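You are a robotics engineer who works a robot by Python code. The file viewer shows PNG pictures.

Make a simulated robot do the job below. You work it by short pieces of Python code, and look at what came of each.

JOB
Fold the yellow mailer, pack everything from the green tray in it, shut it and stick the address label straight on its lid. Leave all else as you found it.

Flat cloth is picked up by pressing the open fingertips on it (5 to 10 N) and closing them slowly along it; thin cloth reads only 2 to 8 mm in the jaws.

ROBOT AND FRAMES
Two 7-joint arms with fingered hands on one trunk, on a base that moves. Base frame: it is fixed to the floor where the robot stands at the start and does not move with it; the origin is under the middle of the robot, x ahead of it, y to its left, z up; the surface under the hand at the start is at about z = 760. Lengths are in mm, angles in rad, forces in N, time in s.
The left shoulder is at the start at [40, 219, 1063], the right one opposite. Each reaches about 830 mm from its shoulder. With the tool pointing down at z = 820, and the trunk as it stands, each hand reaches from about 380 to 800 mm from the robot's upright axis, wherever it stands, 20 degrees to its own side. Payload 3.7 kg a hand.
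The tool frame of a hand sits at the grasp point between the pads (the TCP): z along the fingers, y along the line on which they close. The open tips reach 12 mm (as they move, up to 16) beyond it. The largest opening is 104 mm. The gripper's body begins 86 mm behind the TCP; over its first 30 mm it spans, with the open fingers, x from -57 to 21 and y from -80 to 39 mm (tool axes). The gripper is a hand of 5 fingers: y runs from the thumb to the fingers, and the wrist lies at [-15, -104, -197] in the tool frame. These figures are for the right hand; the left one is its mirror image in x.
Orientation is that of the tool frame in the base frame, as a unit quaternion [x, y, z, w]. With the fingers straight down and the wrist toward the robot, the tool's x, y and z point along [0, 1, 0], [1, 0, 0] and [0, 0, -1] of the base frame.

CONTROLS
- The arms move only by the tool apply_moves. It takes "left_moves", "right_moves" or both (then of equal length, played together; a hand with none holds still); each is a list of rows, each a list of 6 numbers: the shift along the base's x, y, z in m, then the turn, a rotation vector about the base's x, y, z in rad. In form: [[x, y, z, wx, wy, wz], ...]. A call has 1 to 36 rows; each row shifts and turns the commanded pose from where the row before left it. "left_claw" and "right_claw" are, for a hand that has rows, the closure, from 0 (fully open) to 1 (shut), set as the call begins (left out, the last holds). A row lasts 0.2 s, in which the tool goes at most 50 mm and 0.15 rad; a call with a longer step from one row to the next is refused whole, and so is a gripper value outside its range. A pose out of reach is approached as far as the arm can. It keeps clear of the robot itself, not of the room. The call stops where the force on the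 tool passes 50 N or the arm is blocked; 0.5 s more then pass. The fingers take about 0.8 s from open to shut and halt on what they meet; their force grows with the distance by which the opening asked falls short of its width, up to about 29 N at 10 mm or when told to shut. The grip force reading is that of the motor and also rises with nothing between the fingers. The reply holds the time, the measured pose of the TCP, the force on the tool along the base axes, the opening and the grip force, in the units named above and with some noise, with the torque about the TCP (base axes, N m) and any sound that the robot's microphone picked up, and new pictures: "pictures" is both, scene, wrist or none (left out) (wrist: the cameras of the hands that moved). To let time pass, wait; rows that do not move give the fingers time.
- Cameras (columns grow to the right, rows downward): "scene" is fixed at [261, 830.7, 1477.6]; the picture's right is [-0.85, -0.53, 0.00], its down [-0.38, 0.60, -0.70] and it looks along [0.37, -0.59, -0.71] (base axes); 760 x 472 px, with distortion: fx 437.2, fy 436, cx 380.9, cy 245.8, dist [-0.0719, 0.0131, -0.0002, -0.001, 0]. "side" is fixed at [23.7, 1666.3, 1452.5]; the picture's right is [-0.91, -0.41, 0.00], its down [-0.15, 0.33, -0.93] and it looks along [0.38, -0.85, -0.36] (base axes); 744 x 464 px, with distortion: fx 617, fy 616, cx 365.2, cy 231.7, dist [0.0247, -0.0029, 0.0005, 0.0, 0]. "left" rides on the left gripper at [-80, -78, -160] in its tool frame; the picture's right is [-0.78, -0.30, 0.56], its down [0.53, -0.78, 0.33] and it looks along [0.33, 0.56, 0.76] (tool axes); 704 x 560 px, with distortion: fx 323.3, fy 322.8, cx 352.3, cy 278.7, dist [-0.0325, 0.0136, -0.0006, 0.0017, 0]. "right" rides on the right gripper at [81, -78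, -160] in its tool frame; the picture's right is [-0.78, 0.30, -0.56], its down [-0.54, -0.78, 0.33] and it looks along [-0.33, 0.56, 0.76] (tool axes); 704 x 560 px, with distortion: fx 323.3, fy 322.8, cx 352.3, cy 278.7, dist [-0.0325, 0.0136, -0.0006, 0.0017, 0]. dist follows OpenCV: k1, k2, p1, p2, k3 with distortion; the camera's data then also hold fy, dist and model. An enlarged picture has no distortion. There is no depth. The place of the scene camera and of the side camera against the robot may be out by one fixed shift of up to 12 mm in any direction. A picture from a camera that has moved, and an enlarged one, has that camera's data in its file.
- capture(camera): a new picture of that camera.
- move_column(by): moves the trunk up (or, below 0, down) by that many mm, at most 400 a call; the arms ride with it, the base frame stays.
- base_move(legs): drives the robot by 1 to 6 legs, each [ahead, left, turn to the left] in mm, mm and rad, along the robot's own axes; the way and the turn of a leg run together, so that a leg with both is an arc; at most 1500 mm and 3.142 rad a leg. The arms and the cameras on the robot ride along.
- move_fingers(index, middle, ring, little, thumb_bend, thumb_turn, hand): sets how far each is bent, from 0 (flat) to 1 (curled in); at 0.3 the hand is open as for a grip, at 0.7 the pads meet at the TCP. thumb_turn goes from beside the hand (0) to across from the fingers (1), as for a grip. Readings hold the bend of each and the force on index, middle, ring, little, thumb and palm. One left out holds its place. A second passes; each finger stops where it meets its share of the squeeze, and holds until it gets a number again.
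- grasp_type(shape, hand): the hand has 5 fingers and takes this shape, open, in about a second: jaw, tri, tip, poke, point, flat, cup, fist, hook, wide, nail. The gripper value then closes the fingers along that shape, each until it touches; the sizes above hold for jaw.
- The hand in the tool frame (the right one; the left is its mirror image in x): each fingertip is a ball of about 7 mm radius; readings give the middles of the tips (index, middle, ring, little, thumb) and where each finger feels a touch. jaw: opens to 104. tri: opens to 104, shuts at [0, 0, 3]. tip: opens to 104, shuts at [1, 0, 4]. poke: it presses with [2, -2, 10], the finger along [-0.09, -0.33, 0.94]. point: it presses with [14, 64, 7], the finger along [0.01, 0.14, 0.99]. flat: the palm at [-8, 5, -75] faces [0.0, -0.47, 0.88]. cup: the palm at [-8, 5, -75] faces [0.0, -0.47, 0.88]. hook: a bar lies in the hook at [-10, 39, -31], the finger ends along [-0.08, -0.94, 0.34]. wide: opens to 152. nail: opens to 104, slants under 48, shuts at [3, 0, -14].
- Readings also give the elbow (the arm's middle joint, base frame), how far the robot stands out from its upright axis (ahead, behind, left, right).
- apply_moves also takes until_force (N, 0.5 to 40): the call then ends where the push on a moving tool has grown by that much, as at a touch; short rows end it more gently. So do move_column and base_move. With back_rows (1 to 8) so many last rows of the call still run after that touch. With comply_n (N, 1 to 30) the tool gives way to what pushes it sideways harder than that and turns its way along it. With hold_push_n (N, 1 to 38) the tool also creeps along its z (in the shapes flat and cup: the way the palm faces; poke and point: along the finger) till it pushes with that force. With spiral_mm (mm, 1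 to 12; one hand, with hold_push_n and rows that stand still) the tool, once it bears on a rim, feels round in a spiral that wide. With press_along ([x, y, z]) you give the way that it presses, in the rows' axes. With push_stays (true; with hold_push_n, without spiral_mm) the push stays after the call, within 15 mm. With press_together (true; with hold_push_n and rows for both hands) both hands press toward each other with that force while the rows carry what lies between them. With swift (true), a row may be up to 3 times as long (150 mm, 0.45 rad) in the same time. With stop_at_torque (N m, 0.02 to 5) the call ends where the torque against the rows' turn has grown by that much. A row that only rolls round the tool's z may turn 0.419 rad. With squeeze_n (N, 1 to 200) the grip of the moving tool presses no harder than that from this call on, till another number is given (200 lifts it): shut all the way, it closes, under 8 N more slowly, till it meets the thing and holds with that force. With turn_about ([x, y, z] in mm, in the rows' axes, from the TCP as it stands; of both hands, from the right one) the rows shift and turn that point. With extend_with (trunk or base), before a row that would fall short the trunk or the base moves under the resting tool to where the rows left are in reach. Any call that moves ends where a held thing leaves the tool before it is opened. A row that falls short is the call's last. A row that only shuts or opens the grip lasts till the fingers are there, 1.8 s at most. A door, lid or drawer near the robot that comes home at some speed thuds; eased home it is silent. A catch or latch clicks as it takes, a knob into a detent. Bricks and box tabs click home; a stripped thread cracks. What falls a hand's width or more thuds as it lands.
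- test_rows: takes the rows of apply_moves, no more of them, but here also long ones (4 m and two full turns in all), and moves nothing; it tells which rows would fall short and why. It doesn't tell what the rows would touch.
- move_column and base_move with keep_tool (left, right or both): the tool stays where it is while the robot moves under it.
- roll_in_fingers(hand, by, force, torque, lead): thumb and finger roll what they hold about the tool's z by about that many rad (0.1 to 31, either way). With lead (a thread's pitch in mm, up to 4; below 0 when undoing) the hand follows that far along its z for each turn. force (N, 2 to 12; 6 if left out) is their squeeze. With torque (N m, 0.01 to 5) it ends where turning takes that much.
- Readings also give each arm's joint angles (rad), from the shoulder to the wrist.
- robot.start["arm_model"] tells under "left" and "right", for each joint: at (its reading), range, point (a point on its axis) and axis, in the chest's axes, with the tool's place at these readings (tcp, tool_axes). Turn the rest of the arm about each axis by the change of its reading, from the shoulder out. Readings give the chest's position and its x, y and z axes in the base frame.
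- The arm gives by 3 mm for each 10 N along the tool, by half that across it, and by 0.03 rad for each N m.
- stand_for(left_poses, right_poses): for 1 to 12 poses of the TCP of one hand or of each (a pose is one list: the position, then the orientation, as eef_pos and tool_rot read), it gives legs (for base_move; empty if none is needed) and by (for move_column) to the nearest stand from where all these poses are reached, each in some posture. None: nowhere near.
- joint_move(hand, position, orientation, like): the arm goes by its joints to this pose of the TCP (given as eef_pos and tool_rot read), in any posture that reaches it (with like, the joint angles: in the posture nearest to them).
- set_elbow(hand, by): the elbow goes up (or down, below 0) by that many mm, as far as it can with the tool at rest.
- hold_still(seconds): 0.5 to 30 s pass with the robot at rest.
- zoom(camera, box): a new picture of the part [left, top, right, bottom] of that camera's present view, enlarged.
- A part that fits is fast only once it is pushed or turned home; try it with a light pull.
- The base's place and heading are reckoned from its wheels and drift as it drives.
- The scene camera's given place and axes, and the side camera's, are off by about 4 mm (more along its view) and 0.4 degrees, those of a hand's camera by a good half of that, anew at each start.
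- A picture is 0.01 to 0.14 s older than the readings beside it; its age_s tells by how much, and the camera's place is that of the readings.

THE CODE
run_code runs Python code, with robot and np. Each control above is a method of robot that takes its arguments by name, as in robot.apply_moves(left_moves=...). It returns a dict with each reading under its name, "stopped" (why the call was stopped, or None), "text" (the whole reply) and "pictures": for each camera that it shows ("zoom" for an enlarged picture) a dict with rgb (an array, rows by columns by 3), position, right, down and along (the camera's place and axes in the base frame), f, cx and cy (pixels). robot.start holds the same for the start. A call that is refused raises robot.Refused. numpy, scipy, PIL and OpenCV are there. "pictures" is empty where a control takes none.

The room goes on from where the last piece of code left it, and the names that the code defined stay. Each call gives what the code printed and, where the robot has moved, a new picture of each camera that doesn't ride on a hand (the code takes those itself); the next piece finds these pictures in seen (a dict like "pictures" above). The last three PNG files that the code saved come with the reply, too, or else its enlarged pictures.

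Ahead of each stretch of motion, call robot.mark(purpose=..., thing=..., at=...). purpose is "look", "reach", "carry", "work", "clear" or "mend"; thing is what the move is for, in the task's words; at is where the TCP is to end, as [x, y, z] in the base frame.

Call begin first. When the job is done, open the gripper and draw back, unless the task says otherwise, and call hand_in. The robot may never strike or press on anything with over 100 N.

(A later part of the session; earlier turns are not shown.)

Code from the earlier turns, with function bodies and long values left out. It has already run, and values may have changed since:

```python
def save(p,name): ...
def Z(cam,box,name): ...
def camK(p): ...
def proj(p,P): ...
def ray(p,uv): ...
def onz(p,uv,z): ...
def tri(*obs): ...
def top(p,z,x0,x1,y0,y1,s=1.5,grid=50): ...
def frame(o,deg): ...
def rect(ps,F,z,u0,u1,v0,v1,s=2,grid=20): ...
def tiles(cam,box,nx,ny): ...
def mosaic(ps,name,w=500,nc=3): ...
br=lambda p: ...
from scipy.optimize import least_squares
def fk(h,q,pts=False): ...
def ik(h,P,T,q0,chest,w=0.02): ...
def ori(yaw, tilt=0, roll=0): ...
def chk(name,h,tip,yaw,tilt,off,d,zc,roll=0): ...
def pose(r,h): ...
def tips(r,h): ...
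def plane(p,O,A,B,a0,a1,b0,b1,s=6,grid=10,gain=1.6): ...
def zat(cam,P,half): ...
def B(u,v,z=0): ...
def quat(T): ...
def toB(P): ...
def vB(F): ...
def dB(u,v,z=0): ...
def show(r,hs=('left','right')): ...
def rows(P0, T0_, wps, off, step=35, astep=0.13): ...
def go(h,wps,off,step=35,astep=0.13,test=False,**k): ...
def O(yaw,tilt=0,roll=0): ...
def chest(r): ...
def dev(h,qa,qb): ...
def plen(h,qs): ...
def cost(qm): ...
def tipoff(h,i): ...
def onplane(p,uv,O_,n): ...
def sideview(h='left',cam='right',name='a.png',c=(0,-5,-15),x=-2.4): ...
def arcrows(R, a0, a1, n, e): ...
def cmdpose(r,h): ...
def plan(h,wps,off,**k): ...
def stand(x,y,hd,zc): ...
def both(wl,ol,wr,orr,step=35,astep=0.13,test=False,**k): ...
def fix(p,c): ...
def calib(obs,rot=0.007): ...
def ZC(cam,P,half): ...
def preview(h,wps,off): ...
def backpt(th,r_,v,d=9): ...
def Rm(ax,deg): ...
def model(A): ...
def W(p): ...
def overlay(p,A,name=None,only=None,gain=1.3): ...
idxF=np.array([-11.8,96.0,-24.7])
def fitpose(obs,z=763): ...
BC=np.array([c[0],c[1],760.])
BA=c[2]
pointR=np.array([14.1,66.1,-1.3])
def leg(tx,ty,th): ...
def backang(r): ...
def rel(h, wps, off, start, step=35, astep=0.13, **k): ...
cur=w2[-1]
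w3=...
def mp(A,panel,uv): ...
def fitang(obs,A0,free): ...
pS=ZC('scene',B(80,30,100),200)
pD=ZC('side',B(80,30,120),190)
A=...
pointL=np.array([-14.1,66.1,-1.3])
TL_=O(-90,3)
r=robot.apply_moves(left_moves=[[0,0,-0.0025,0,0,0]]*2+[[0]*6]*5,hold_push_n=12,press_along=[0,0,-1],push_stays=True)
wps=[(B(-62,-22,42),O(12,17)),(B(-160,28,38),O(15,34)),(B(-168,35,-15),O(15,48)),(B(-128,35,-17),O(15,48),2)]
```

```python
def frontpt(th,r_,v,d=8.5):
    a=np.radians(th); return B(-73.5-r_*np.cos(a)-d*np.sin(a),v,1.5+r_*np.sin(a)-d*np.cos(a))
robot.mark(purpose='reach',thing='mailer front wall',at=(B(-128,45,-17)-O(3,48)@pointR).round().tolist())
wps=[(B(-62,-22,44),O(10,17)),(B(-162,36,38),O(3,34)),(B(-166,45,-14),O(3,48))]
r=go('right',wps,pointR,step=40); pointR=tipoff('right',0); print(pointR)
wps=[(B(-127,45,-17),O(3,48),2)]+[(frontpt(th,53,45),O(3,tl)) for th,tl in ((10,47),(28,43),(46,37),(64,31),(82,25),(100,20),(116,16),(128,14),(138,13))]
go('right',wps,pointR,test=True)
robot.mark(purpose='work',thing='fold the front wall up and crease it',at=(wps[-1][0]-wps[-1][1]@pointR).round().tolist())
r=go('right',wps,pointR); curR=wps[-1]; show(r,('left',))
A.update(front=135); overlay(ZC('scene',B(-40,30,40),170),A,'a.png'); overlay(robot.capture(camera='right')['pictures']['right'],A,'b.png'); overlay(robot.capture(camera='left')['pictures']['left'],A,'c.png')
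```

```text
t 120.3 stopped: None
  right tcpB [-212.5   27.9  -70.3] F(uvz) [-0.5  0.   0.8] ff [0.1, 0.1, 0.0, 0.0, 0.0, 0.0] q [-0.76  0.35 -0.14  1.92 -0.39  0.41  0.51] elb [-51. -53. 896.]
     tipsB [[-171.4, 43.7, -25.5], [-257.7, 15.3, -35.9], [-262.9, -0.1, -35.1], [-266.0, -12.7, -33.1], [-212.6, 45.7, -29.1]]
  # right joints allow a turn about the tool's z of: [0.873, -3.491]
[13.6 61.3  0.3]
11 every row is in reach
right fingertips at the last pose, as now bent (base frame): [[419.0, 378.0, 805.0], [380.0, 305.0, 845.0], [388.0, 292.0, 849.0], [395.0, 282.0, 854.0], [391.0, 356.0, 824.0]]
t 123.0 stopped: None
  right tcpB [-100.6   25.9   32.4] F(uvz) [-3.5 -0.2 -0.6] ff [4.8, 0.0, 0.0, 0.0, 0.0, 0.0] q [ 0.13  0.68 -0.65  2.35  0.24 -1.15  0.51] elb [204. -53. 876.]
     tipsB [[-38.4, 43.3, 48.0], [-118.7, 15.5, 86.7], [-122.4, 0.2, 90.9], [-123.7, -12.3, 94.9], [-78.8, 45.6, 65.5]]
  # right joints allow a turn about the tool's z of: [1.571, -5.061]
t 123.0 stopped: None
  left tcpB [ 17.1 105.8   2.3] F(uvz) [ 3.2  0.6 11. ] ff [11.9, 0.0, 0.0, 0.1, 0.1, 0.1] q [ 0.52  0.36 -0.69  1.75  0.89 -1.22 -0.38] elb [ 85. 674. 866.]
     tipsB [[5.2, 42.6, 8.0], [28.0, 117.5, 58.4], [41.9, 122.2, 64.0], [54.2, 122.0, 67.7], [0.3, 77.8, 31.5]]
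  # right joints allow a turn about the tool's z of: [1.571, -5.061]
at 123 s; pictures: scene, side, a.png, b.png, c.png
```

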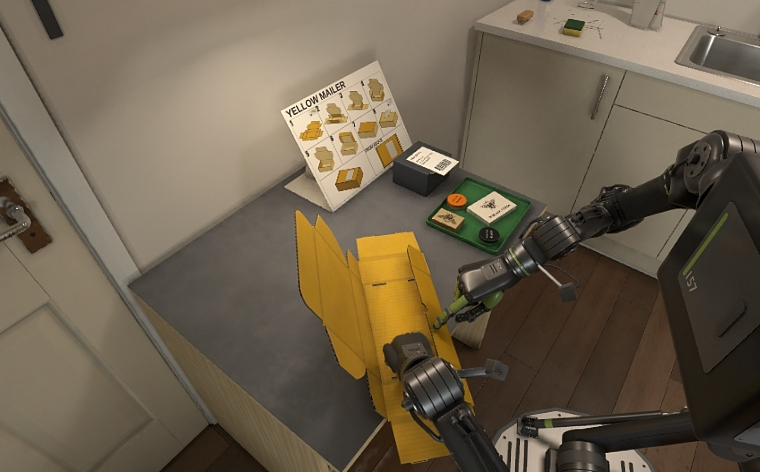

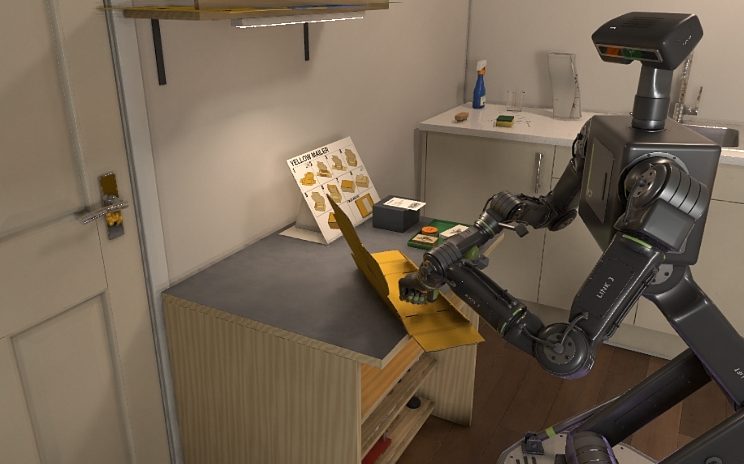

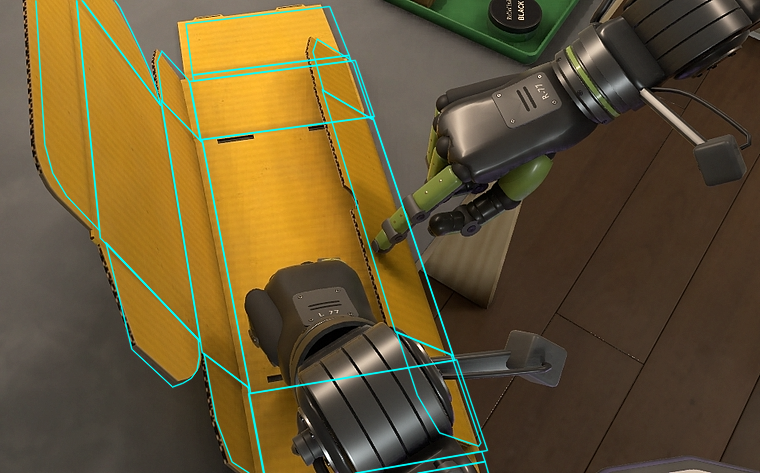

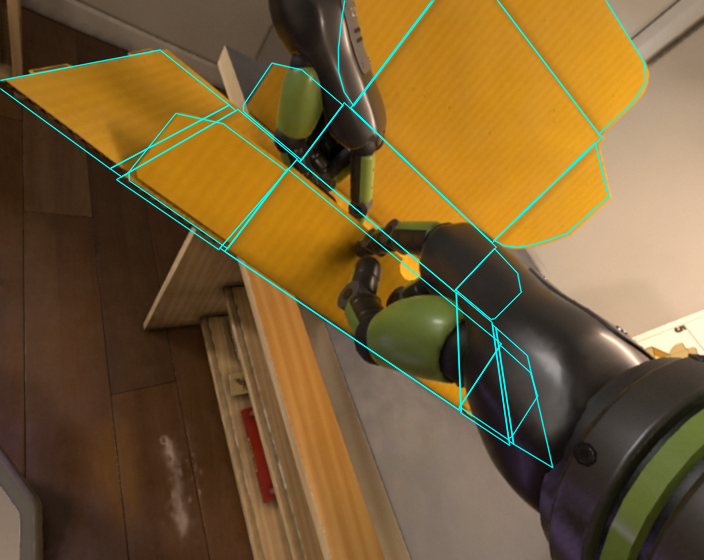

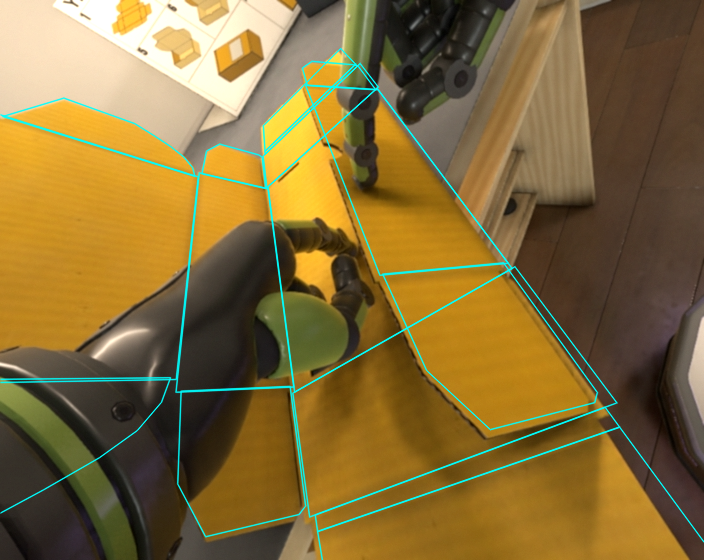

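```python
BC=BC+dB(4,0)
w2=[(frontpt(140,51,45),O(3,13))]
r=rel('right',w2,pointR,curR); curR=w2[-1]
Th=O(35,0)
robot.mark(purpose='reach',thing='mailer floor',at=(B(15,-25,9)-Th@pointR).round().tolist())
w3=[(frontpt(th,rr,v),O(3,tl)) for th,rr,v,tl in ((120,53,43,14),(100,55,41,17),(82,57,39,20),(64,60,36,20))]+[(B(-108,28,88),O(8,12)),(B(-45,-20,95),O(22,4)),(B(12,-28,70),Th),(B(15,-28,18),Th)]
print(robot.test_rows(right_moves=rows(curR[0]-curR[1]@pointR,curR[1],w3,pointR))['text'])
r=rel('right',w3,pointR,curR,step=40)
robot.mark(purpose='work',thing='hold the mailer floor down',at=(B(15,-25,9)-Th@pointR).round().tolist())
r=robot.apply_moves(right_moves=[[0,0,-0.0025,0,0,0]]*2+[[0]*6]*5,hold_push_n=13,press_along=[0,0,-1],push_stays=True); show(r)
A.update(front=68); pS=ZC('scene',B(-20,30,40),200); overlay(pS,A,'a.png'); pR=robot.capture(camera='right')['pictures']['right']; overlay(pR,A,'b.png'); pL=robot.capture(camera='left')['pictures']['left']; overlay(pL,A,'c.png')
```

```text
t 123.7 stopped: None
  right tcpB [-101.2   25.9   30.4] F(uvz) [-6.6 -1.6  2.3] ff [7.5, 0.1, 0.0, 0.0, 0.1, 0.0] q [ 0.14  0.66 -0.65  2.33  0.24 -1.15  0.5 ] elb [202. -49. 872.]
     tipsB [[-40.4, 42.1, 44.6], [-119.5, 15.4, 84.7], [-123.3, 0.1, 88.8], [-124.7, -12.3, 92.8], [-79.4, 45.3, 63.6]]
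  # right joints allow a turn about the tool's z of: [1.571, -4.887]
right hand would fall short: row 5, 6 (row 5: joint 4 at its end (1 is at the shoulder); short by 12.0 mm and 0.035 rad; another posture of the arm reaches the last pose; with extend_with the robot looks for a place from which the rows are in reach)
right fingertips at the last pose, as now bent (base frame): [[513.0, 365.0, 779.0], [519.0, 292.0, 836.0], [534.0, 287.0, 842.0], [545.0, 283.0, 847.0], [500.0, 334.0, 806.0]]
t 126.0 stopped: None
  right tcpB [-162.7   15.2   42.6] F(uvz) [ 0.6  0.3 -0.4] ff [0.1, 0.0, 0.0, 0.1, 0.0, 0.0] q [-0.17  0.89 -0.51  2.51  0.15 -0.92  0.6 ] elb [ 155. -124.  917.]
     tipsB [[-105.0, 33.4, 62.1], [-185.4, 4.0, 95.0], [-189.3, -11.4, 98.7], [-190.8, -23.9, 102.4], [-144.2, 34.7, 77.7]]
  # right hand out of reach, approached as far as the arm can: row 5 (row 5: joint 4 at its end (1 is at the shoulder); short by 13.0 mm and 0.035 rad)
  # right joints allow a turn about the tool's z of: [0.0, -5.061]
t 127.9 stopped: None
  left tcpB [ 13.1 105.4   2.6] F(uvz) [ 3.4 -1.1 12.3] ff [12.4, 0.0, 0.0, 0.0, 0.0, 0.1] q [ 0.51  0.36 -0.69  1.75  0.89 -1.21 -0.38] elb [ 85. 674. 866.]
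     tipsB [[-0.7, 43.3, 8.1], [24.0, 117.2, 58.7], [38.0, 121.8, 64.2], [50.3, 121.6, 67.9], [-3.7, 77.4, 31.9]]
  right tcpB [-162.8   14.4   -2.3] F(uvz) [-0.1  0.1 -0.2] ff [0.1, 0.0, 0.0, 0.0, 0.0, 0.0] q [-0.24  0.85 -0.54  2.39  0.06 -0.78  0.58] elb [ 135. -119.  911.]
     tipsB [[-105.2, 32.6, 17.2], [-185.6, 3.2, 50.1], [-189.4, -12.2, 53.8], [-191.0, -24.7, 57.5], [-144.4, 34.0, 32.8]]
  # right joints allow a turn about the tool's z of: [1.222, -5.061]
at 128 s; pictures: scene, side, a.png, b.png, c.png
```

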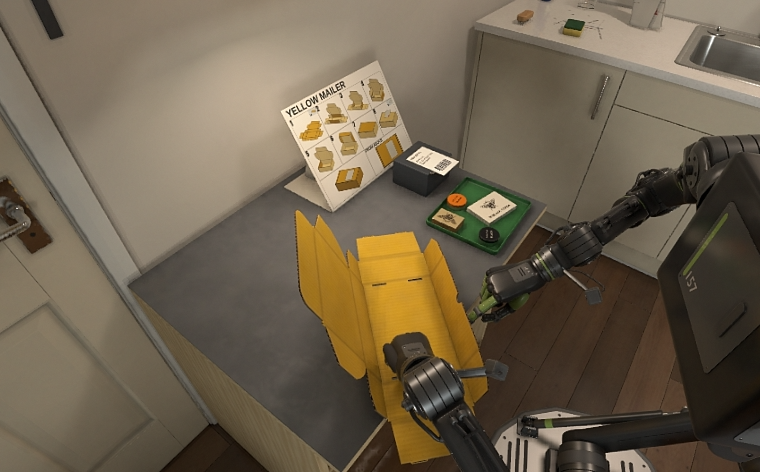

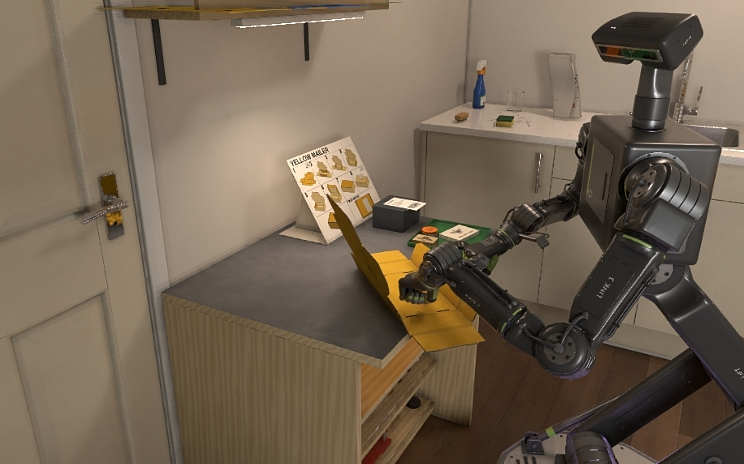

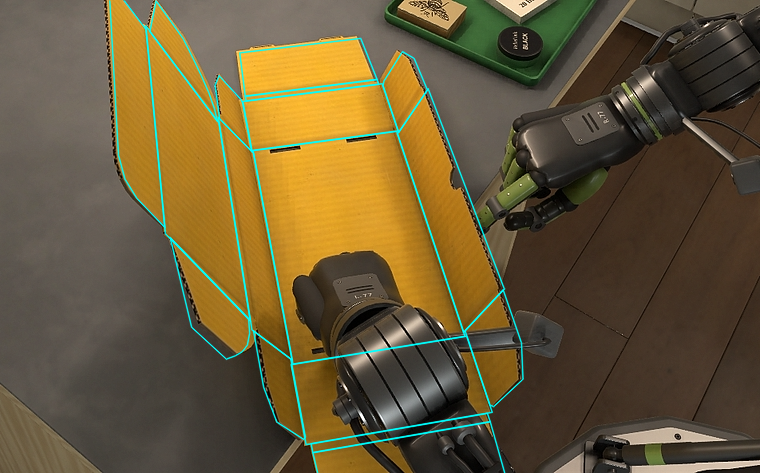

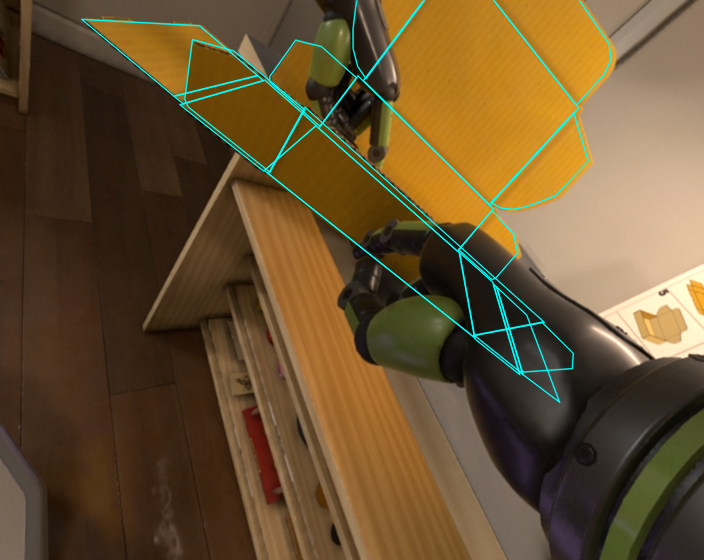

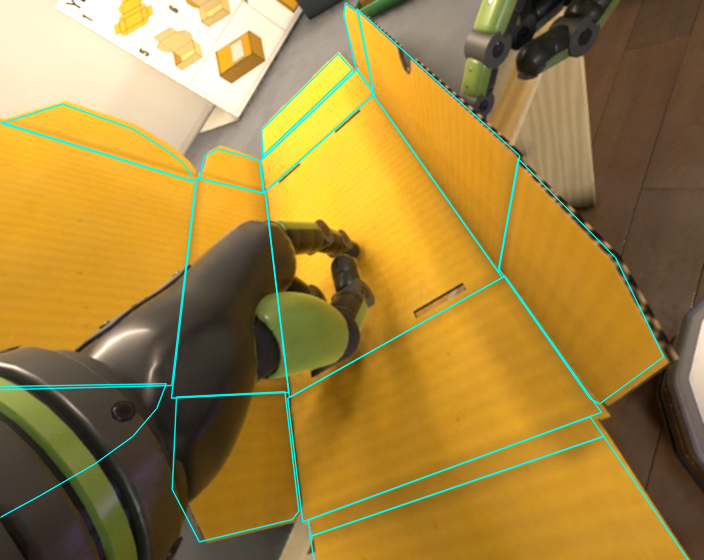

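```python
class Short(Exception): pass
def play(h,R,test=False,**k):
    if len(R)>36: raise Short('too many rows %d'%len(R))
    t=robot.test_rows(**{h+'_moves':R})['text']
    if test or 'every row is in reach' not in t:
        print(len(R),t)
        if not test: raise Short('not run')
        return
    r=robot.apply_moves(**{h+'_moves':R},**k); show(r,(h,))
    if 'out of reach' in r['text'] or (r['stopped'] and 'until_force' not in k): raise Short('ended early')
    return r
def go(h,wps,off,step=35,astep=0.13,test=False,**k): return play(h,plan(h,wps,off,step=step,astep=astep),test,**k)
def rel(h,wps,off,start,step=35,astep=0.13,test=False,**k): return play(h,rows(start[0]-start[1]@off,start[1],wps,off,step=step,astep=astep),test,**k)
def hold(h,n,down=2):
    r=robot.apply_moves(**{h+'_moves':[[0,0,-0.0025,0,0,0]]*down+[[0]*6]*5},hold_push_n=n,press_along=[0,0,-1],push_stays=True); show(r,(h,)); return r
A.update(front=67)
robot.mark(purpose='reach',thing='mailer floor',at=(B(15,-25,9)-Th@pointR).round().tolist())
w3=[(B(-113,15,45),O(14,20)),(B(-112,-8,78),O(26,18)),(B(-60,-25,94),O(33,8)),(B(10,-30,72),Th),(B(15,-30,17),Th)]
r=go('right',w3,pointR,step=40)
robot.mark(purpose='work',thing='hold the mailer floor down',at=(B(15,-30,9)-Th@pointR).round().tolist())
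r=hold('right',13)
pS=ZC('scene',B(-20,30,40),200); overlay(pS,A,'a.png'); pR=robot.capture(camera='right')['pictures']['right']; overlay(pR,A,'b.png')
```

```text
t 131.1 stopped: None
  right tcpB [-28.5 -78.   18.9] F(uvz) [ 0.   0.5 -0.3] ff [0.1, 0.0, 0.0, 0.0, 0.1, 0.1] q [ 0.82  0.82 -0.98  1.68  1.32 -1.01 -0.41] elb [334. -45. 975.]
     tipsB [[13.7, -30.5, 19.0], [-27.5, -89.3, 76.0], [-21.6, -103.6, 81.0], [-15.3, -114.3, 85.3], [-14.8, -45.9, 46.0]]
  # right joints allow a turn about the tool's z of: [1.92, -2.618]
t 133.0 stopped: None
  right tcpB [-28.3 -76.    5.8] F(uvz) [-3.  -1.8 12.3] ff [12.5, 0.0, 0.0, 0.0, 0.0, 0.1] q [ 0.78  0.81 -0.98  1.65  1.34 -0.96 -0.46] elb [327. -46. 970.]
     tipsB [[15.2, -28.3, 7.6], [-28.9, -88.5, 62.7], [-23.1, -102.9, 67.6], [-16.9, -113.7, 71.8], [-15.3, -44.5, 33.9]]
  # right joints allow a turn about the tool's z of: [3.142, -2.618]
at 133 s; pictures: scene, side, a.png, b.png
```

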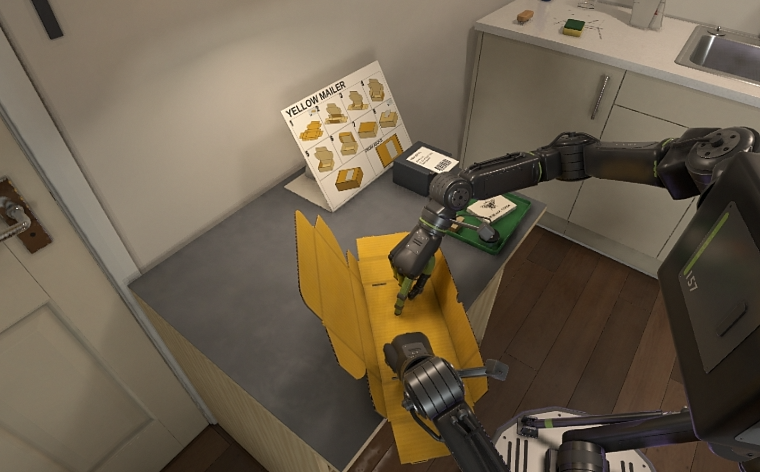

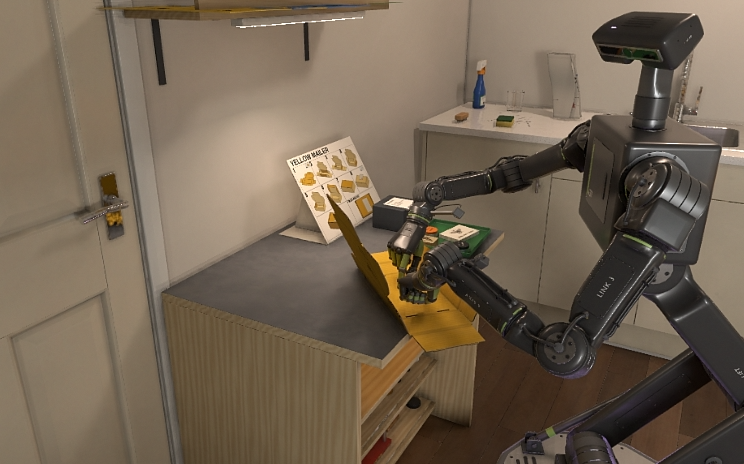

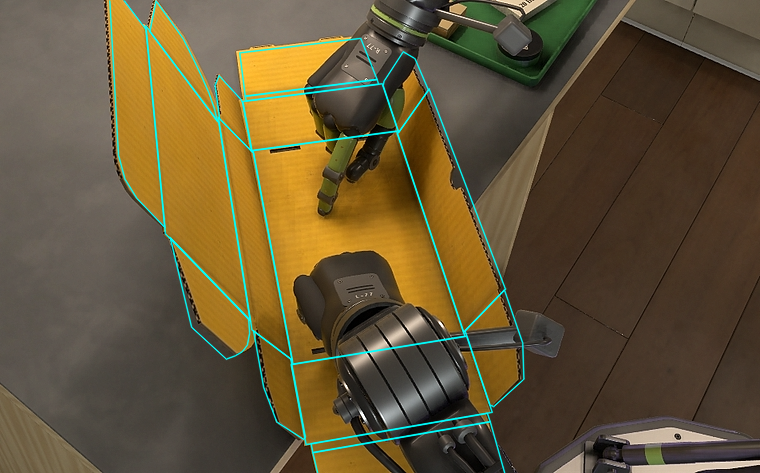

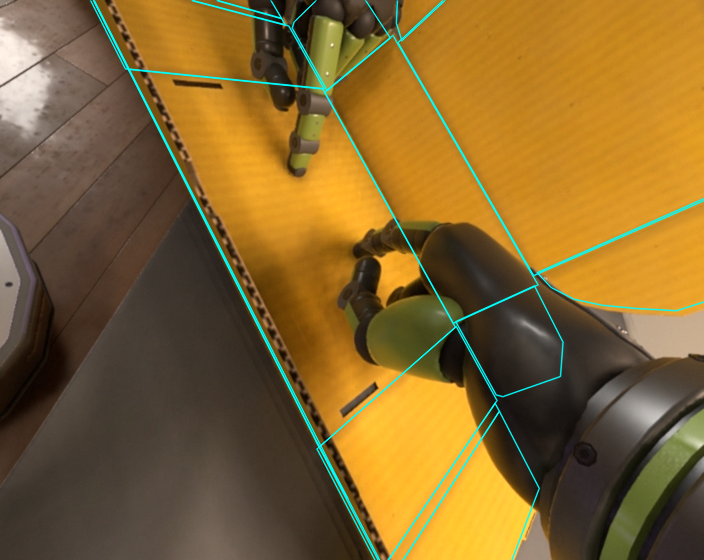

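```python
def earpt(which,phi,s=46,r_=36,d=8.5,wall=None):
    sg=1 if which[2]=='L' else -1; fr=which[1]=='f'; A2=dict(A); A2[which]=phi
    key='front' if fr else 'back'; A2[key]=(A[key] if wall is None else wall)+(0.00045*phi/(s/1000)*(r_/1000)*np.cos(np.radians(phi))/0.003 if wall is None and phi>0 else 0)
    R,t,_=model(A2)[which]; return W(R@np.array([(-1 if fr else 1)*(73.5+r_),sg*(111+s),1.5-d])+t)
pointL=np.array([-14.1,64.5,-1.0])
wf=[(B(0,62,42),O(-90,5)),(B(-30,190,52),O(-84,22)),(B(-112,203,40),O(-80,28)),(B(-112,165,33),O(-80,28))]+[(earpt('efL',p),O(-80,tl)) for p,tl in ((0,28),(22,26),(44,24),(66,21),(88,18),(106,15),(122,12))]
print(np.round([toB(w[0]) for w in wf]))
robot.mark(purpose='work',thing='fold the front-left ear in',at=(wf[-1][0]-wf[-1][1]@pointL).round().tolist())
r=go('left',wf,pointL,step=40); curL=wf[-1]
A.update(efL=120); overlay(ZC('scene',B(-40,100,40),130),A,'a.png'); overlay(robot.capture(camera='left')['pictures']['left'],A,'b.png')
```

```text
[[   0.   62.   42.]
 [ -30.  190.   52.]
 [-112.  203.   40.]
 [-112.  165.   33.]
 [ -95.  157.   31.]
 [ -77.  157.   38.]
 [ -61.  150.   44.]
 [ -49.  137.   48.]
 [ -45.  121.   52.]
 [ -48.  106.   54.]
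 [ -54.   94.   55.]]
t 137.1 stopped: None
  left tcpB [-50.8 161.1  39. ] F(uvz) [0.4 0.3 0.3] ff [0.9, 0.1, 0.1, 0.1, 0.0, 0.0] q [ 0.18  0.42 -0.5   2.22  0.7  -1.27 -0.18] elb [ -9. 666. 837.]
     tipsB [[-53.0, 98.0, 52.7], [-43.0, 180.5, 93.5], [-30.0, 187.9, 98.5], [-17.9, 190.0, 102.1], [-63.5, 134.1, 71.1]]
  # left joints allow a turn about the tool's z of: [3.84, -1.222]
at 137 s; pictures: scene, side, a.png, b.png
```

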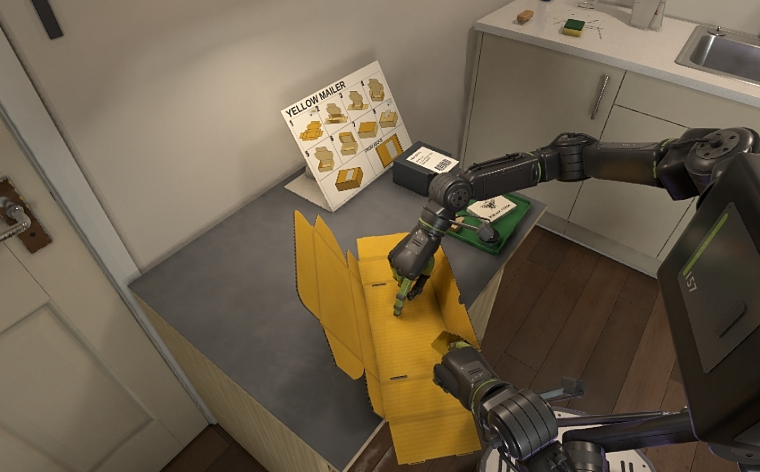

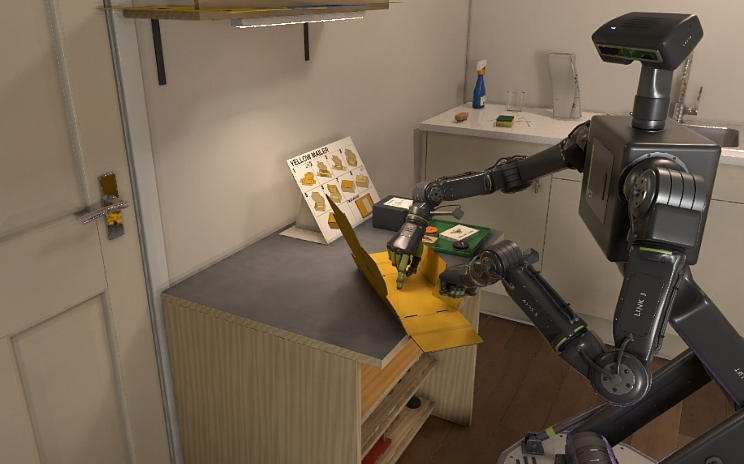

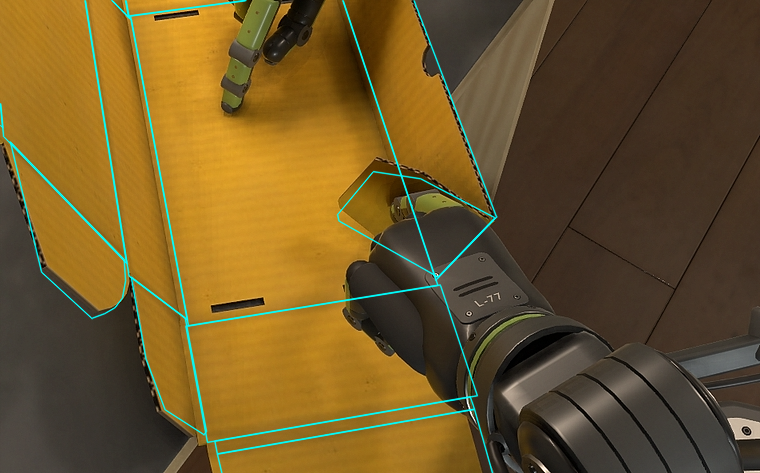

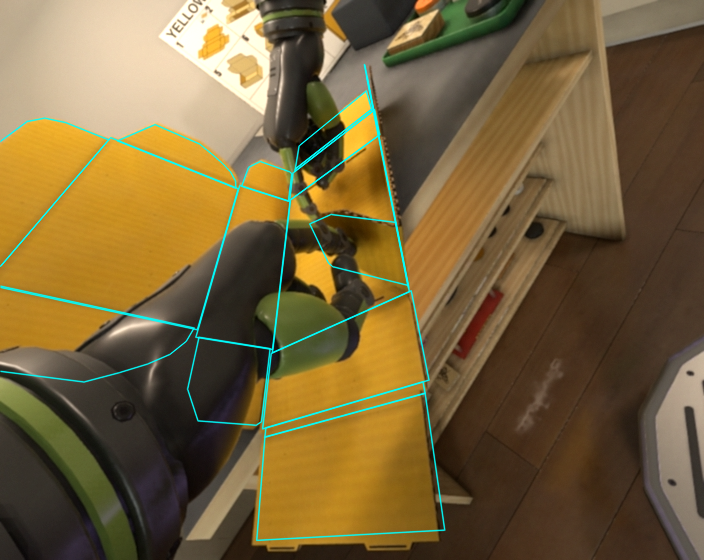

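```python
wb=[(earpt('efL',92),O(-80,16)),(earpt('efL',55)+dB(0,6),O(-82,20)),(B(-40,185,55),O(-88,22)),(B(60,208,52),O(-96,26)),(B(120,205,38),O(-100,28)),(B(120,166,31),O(-100,28))]+[(earpt('ebL',p),O(yw,tl)) for p,yw,tl in ((0,-100,28),(22,-97,26),(44,-92,24),(66,-86,21),(88,-80,18),(106,-76,15),(122,-74,12))]
print(np.round([toB(w[0]) for w in wb]))
robot.mark(purpose='work',thing='fold the back-left ear in',at=(wb[-1][0]-wb[-1][1]@pointL).round().tolist())
r=go('left',wb,pointL,step=40); curL=wb[-1]
A.update(efL=61,ebL=120); overlay(ZC('scene',B(0,100,40),150),A,'a.png'); overlay(robot.capture(camera='left')['pictures']['left'],A,'b.png'); overlay(robot.capture(camera='right')['pictures']['right'],A,'c.png')
```

```text
[[-45. 118.  53.]
 [-54. 150.  46.]
 [-40. 185.  55.]
 [ 60. 208.  52.]
 [120. 205.  38.]
 [120. 166.  31.]
 [ 98. 157.  29.]
 [ 81. 157.  38.]
 [ 65. 150.  45.]
 [ 54. 137.  50.]
 [ 50. 121.  55.]
 [ 52. 106.  56.]
 [ 59.  94.  56.]]
t 140.8 stopped: None
  left tcpB [ 53.7 158.8  39.8] F(uvz) [-0.6  0.8  0.6] ff [0.7, 0.0, 0.1, 0.0, 0.1, 0.0] q [ 0.4   0.51 -0.52  1.94  0.84 -1.14 -0.18] elb [ 38. 704. 871.]
     tipsB [[56.9, 94.5, 54.0], [59.5, 179.4, 94.1], [71.5, 188.2, 99.0], [83.3, 191.8, 102.6], [44.2, 130.8, 72.2]]
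  # left joints allow a turn about the tool's z of: [3.316, -1.571]
at 141 s; pictures: scene, side, a.png, b.png, c.png
```

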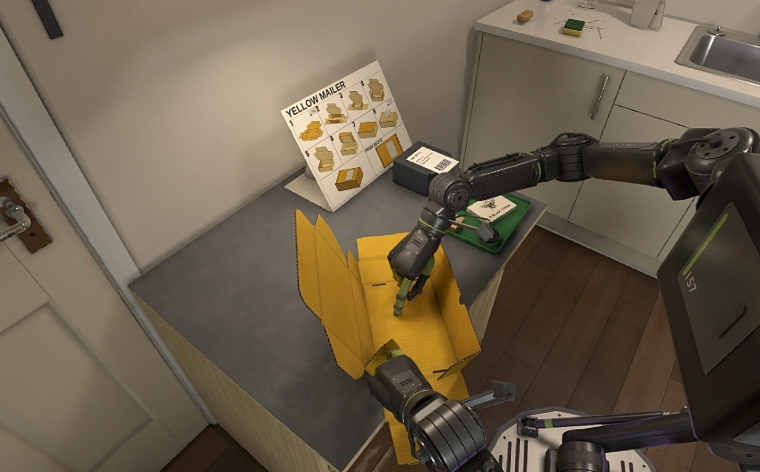

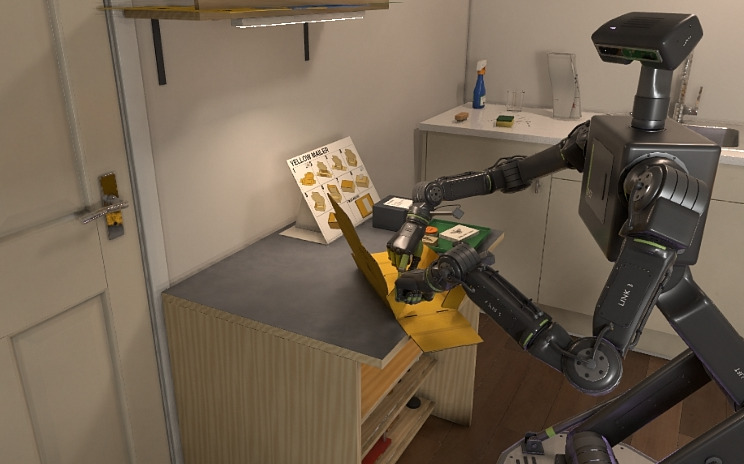

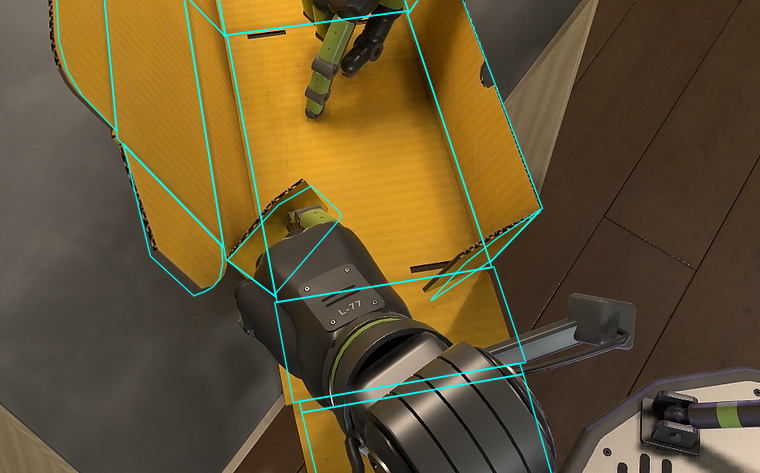

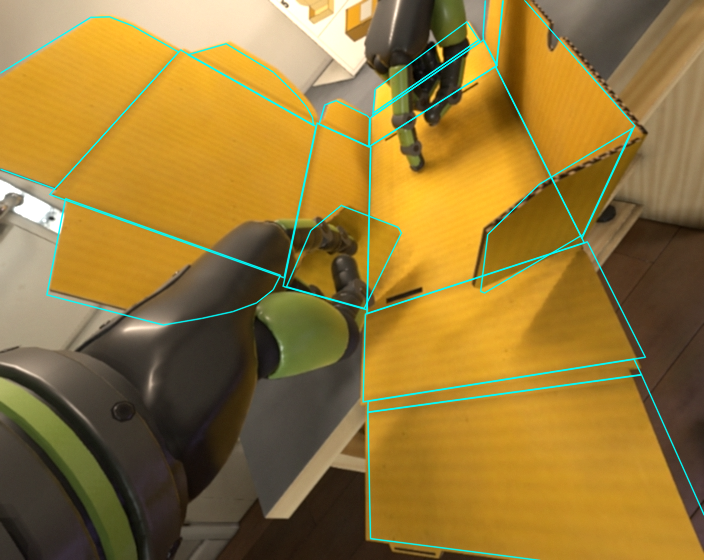

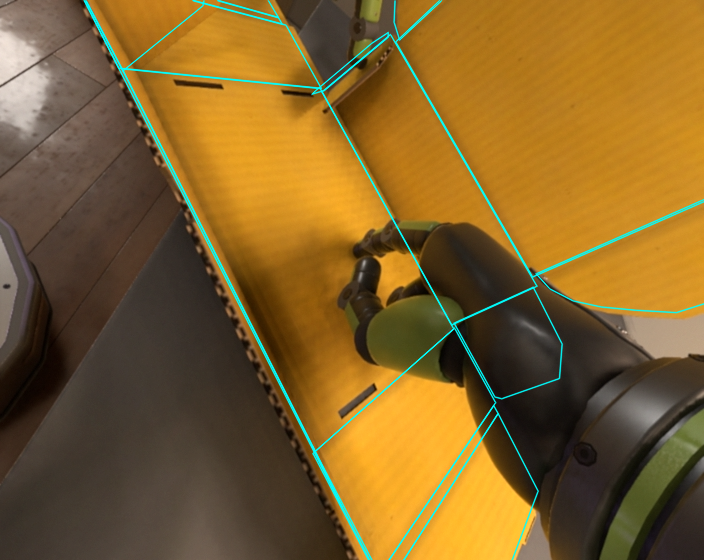

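```python
def sidept(n,psi,g,v0,u,d=8.5):
    sg=1 if n=='L' else -1; A2=dict(A); A2.update({'out'+n:psi,'top'+n:g/2,'in'+n:g/2})
    R,t,_=model(A2)[('out' if v0<181.5 else 'top' if v0<189 else 'in')+n]; return W(R@np.array([u,sg*v0,1.5-d])+t)
A.update(efL=66,ebL=66)
w1=[(earpt('ebL',92),O(-80,16)),(earpt('ebL',58)+dB(0,8),O(-85,22)),(B(35,215,55),O(-90,30)),(B(22,278,35),O(-90,42)),(B(22,278,-16),O(-90,48))]
robot.mark(purpose='reach',thing='left side wall of the mailer',at=(B(22,238,-17)-O(-90,48)@pointL).round().tolist())
r=go('left',w1,pointL,step=40)
overlay(ZC('scene',B(0,100,40),150),A,'c.png')
w2=[(B(22,238,-18),O(-90,48),2)]+[(sidept('L',p,g,v0,22),O(-90,tl)) for p,g,v0,tl in ((15,8,236,47),(30,14,222,45),(45,12,197,42),(60,0,172,37),(75,0,168,31),(90,0,168,26),(104,0,168,22))]
print(np.round([toB(w[0]) for w in w2]))
robot.mark(purpose='work',thing='raise the left side wall',at=(w2[-1][0]-w2[-1][1]@pointL).round().tolist())
r=go('left',w2,pointL); curL=w2[-1]; show(r,('right',))
A.update(outL=103,efL=108,ebL=108); overlay(ZC('scene',B(0,80,60),150),A,'a.png'); overlay(robot.capture(camera='right')['pictures']['right'],A,'b.png')
```

```text
t 143.5 stopped: None
  left tcpB [ 33.6 320.5 -65.4] F(uvz) [-0.9 -0.1 -0.5] ff [0.0, 0.0, 0.1, 0.0, 0.0, 0.1] q [-0.09  0.53 -0.    1.33  2.13 -1.26 -1.86] elb [-90. 681. 851.]
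     tipsB [[20.5, 279.2, -19.0], [44.8, 367.4, -32.5], [58.8, 374.4, -31.5], [71.1, 376.6, -28.6], [16.5, 320.3, -25.1]]
  # left joints allow a turn about the tool's z of: [1.745, -1.222]
[[ 22. 238. -18.]
 [ 22. 233.  32.]
 [ 22. 208.  56.]
 [ 22. 178.  56.]
 [ 22. 151.  47.]
 [ 22. 137.  50.]
 [ 22. 124.  54.]
 [ 22. 110.  55.]]
t 146.0 stopped: None
  left tcpB [ 39.3 172.   31.3] F(uvz) [0.  6.9 0.1] ff [6.1, 0.0, 0.0, 0.1, 0.0, 0.1] q [ 0.36  0.64 -0.53  1.84  1.34 -0.93 -0.69] elb [  7. 731. 888.]
     tipsB [[24.9, 118.0, 52.3], [50.6, 199.5, 81.5], [64.6, 205.4, 85.5], [76.9, 206.1, 89.1], [22.3, 154.0, 67.4]]
  # left joints allow a turn about the tool's z of: [2.967, -1.92]
t 146.0 stopped: None
  right tcpB [-24.5 -75.2   5.4] F(uvz) [-0.4 -1.6 14.6] ff [13.1, 0.0, 0.0, 0.0, 0.0, 0.0] q [ 0.78  0.81 -0.97  1.65  1.34 -0.95 -0.45] elb [328. -45. 966.]
     tipsB [[18.7, -28.9, 7.2], [-25.5, -87.8, 62.2], [-19.8, -102.3, 67.1], [-13.7, -113.1, 71.4], [-11.6, -43.8, 33.7]]
  # left joints allow a turn about the tool's z of: [2.967, -1.92]
at 146 s; pictures: scene, side, c.png, a.png, b.png
```

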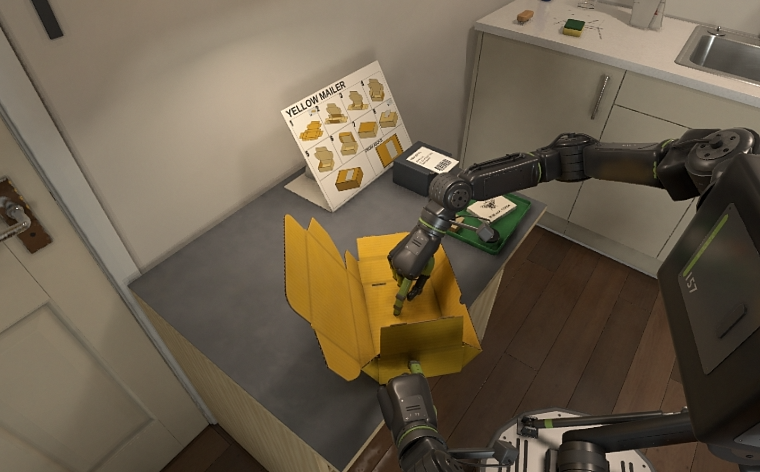

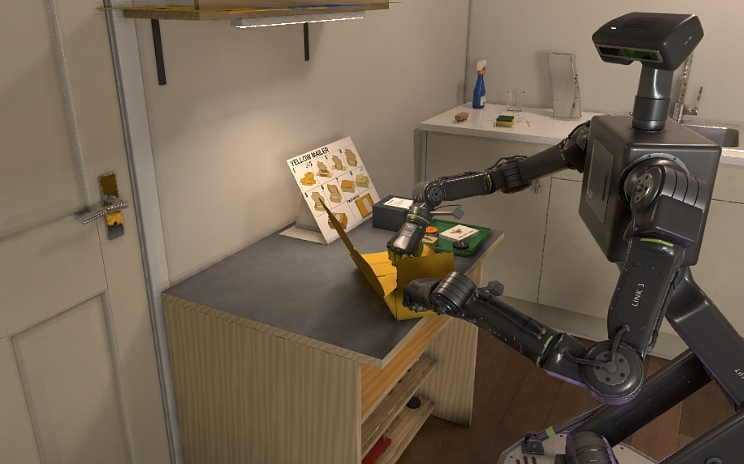

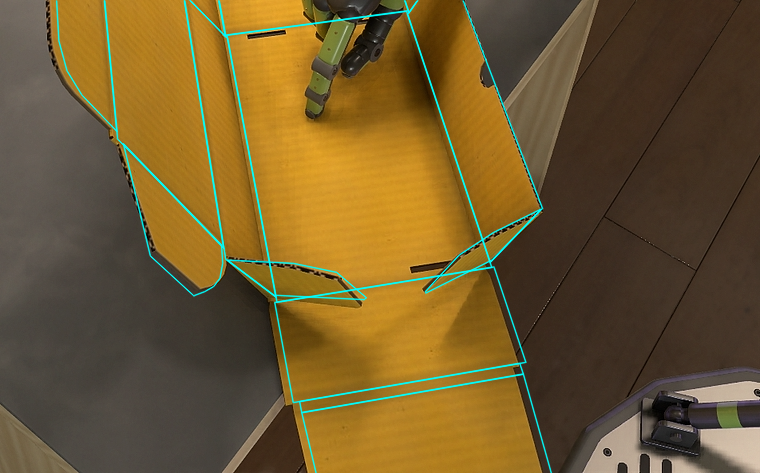

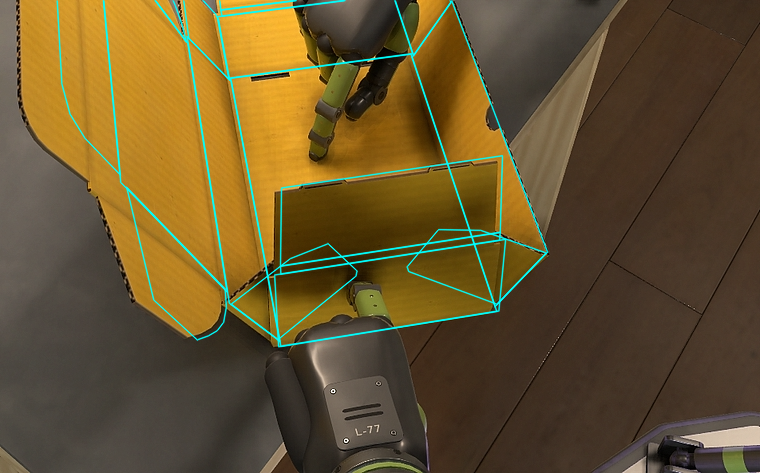

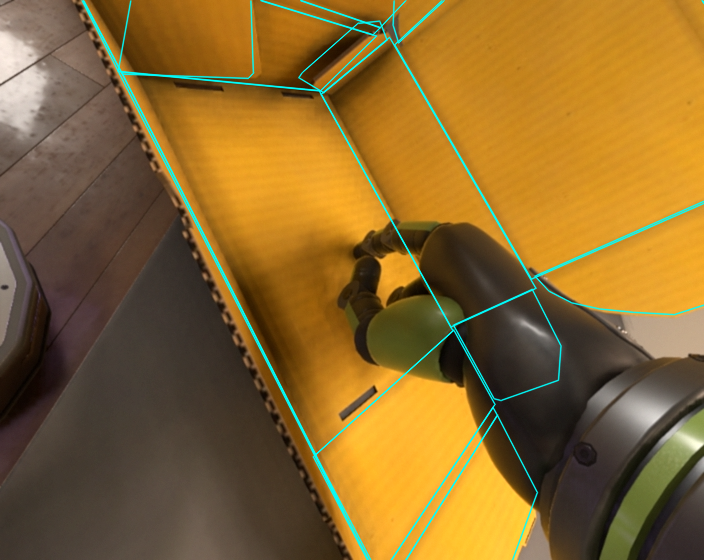

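```python
BC=BC+dB(1.5,0); BA=BA-1.0
w3=[(sidept('L',p,g,v0,25),O(-90,tl)) for p,g,v0,tl in ((95,0,178,21),(90,16,195,20),(87,36,212,18),(87,56,221,15),(89,72,224,12),(90,84,224,10))]
print(np.round([toB(w[0]) for w in w3]))
robot.mark(purpose='work',thing='fold the left inner wall over',at=(w3[-1][0]-w3[-1][1]@pointL).round().tolist())
r=rel('left',w3,pointL,curL); curL=w3[-1]; show(r,('right',))
A.update(outL=88,topL=42,inL=42,efL=90,ebL=90); pS=ZC('scene',B(0,80,60),150); overlay(pS,A,'a.png'); pR=robot.capture(camera='right')['pictures']['right']; overlay(pR,A,'b.png'); pL=robot.capture(camera='left')['pictures']['left']; overlay(pL,A,'c.png')
```

```text
[[ 25. 118.  65.]
 [ 25. 120.  84.]
 [ 25. 111.  99.]
 [ 25.  95. 101.]
 [ 25.  82.  94.]
 [ 25.  76.  86.]]
t 147.7 stopped: None
  left tcpB [ 41.8 139.7  76.3] F(uvz) [0.2 1.1 2.1] ff [3.6, 0.0, 0.0, 0.0, 0.0, 0.1] q [ 0.65  0.55 -0.67  1.83  1.16 -1.2  -0.38] elb [ 89. 730. 912.]
     tipsB [[28.4, 75.1, 89.2], [52.9, 156.5, 131.1], [66.9, 161.5, 136.1], [79.2, 161.6, 139.8], [24.9, 114.7, 108.0]]
  # left joints allow a turn about the tool's z of: [2.793, -1.92]
t 147.7 stopped: None
  right tcpB [-25.3 -75.9   5.1] F(uvz) [ 0.3 -0.8 12.6] ff [13.3, 0.0, 0.0, 0.0, 0.1, 0.1] q [ 0.78  0.81 -0.97  1.65  1.34 -0.95 -0.45] elb [325. -46. 966.]
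     tipsB [[17.0, -27.4, 6.6], [-26.1, -88.5, 61.9], [-20.2, -102.9, 66.8], [-13.9, -113.6, 71.1], [-13.0, -44.3, 33.4]]
  # left joints allow a turn about the tool's z of: [2.793, -1.92]
at 148 s; pictures: scene, side, a.png, b.png, c.png
```

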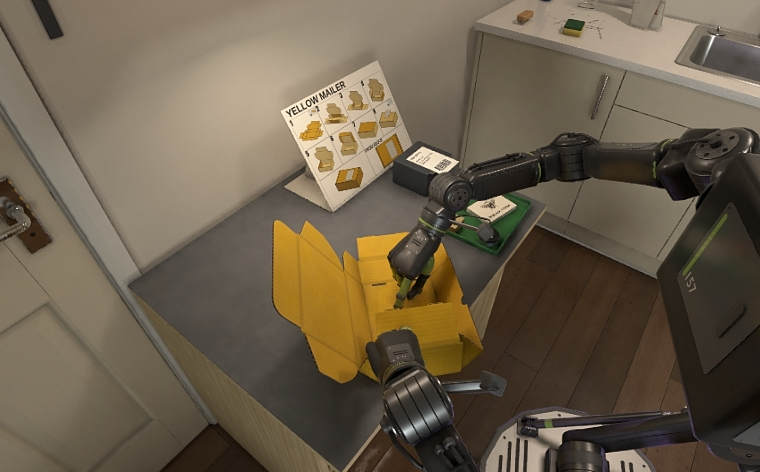

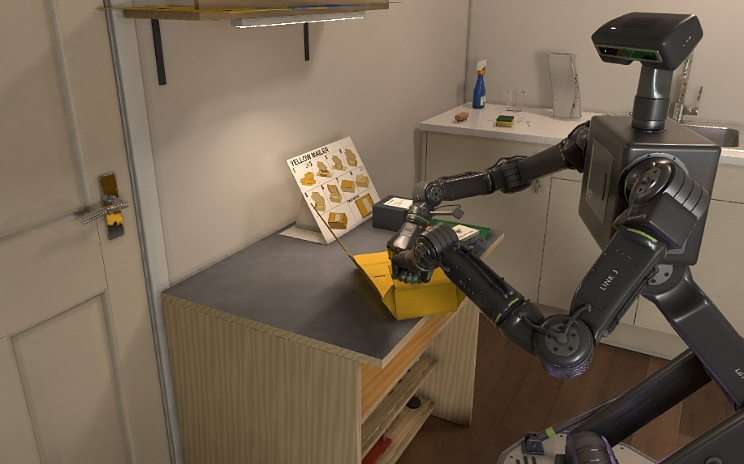

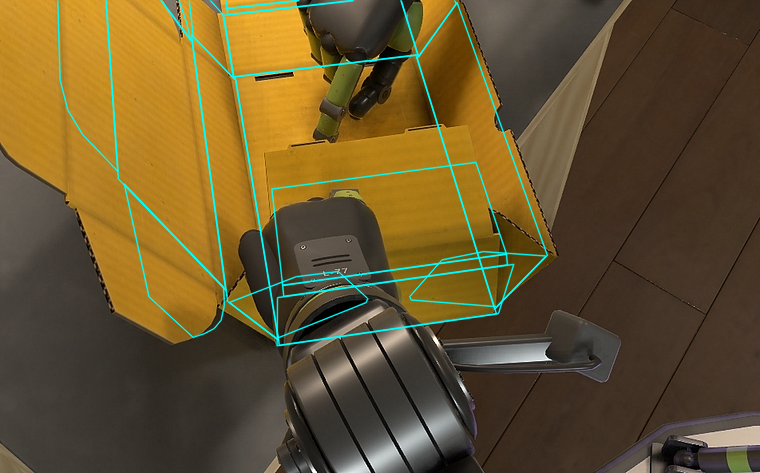

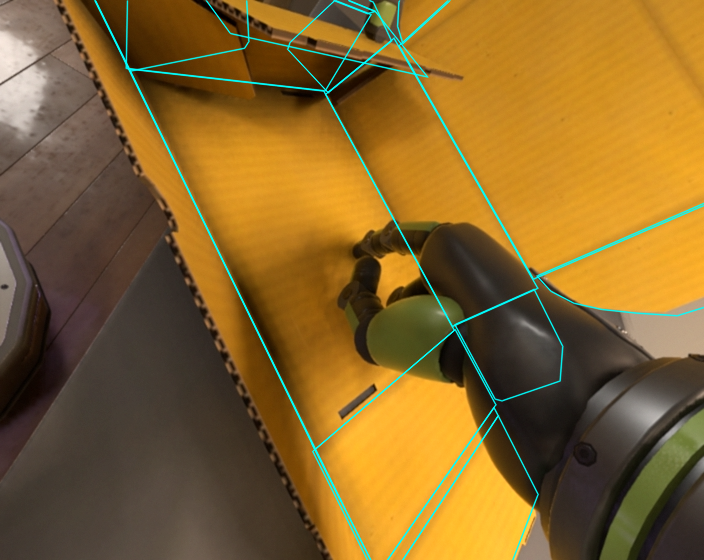

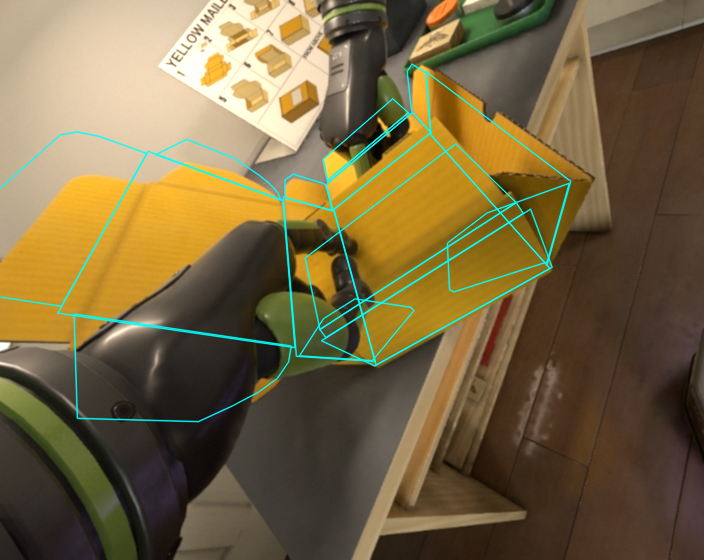

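```python
print(BC,BA,A)
pl=robot.capture(camera='left')['pictures']['left']
pr=robot.capture(camera='right')['pictures']['right']
save(pl,'l.png'); save(pr,'r.png')
z=ZC('scene',B(0,60,50),170)
```

```text
[480.82898305 376.12117316 760.        ] 41.38218865782213 {'back': 62.1, 'lid': 5.9, 'front': 67, 'efL': 90, 'ebL': 90, 'outL': 88, 'topL': 42, 'inL': 42}
at 148 s; pictures: l.png, r.png
```

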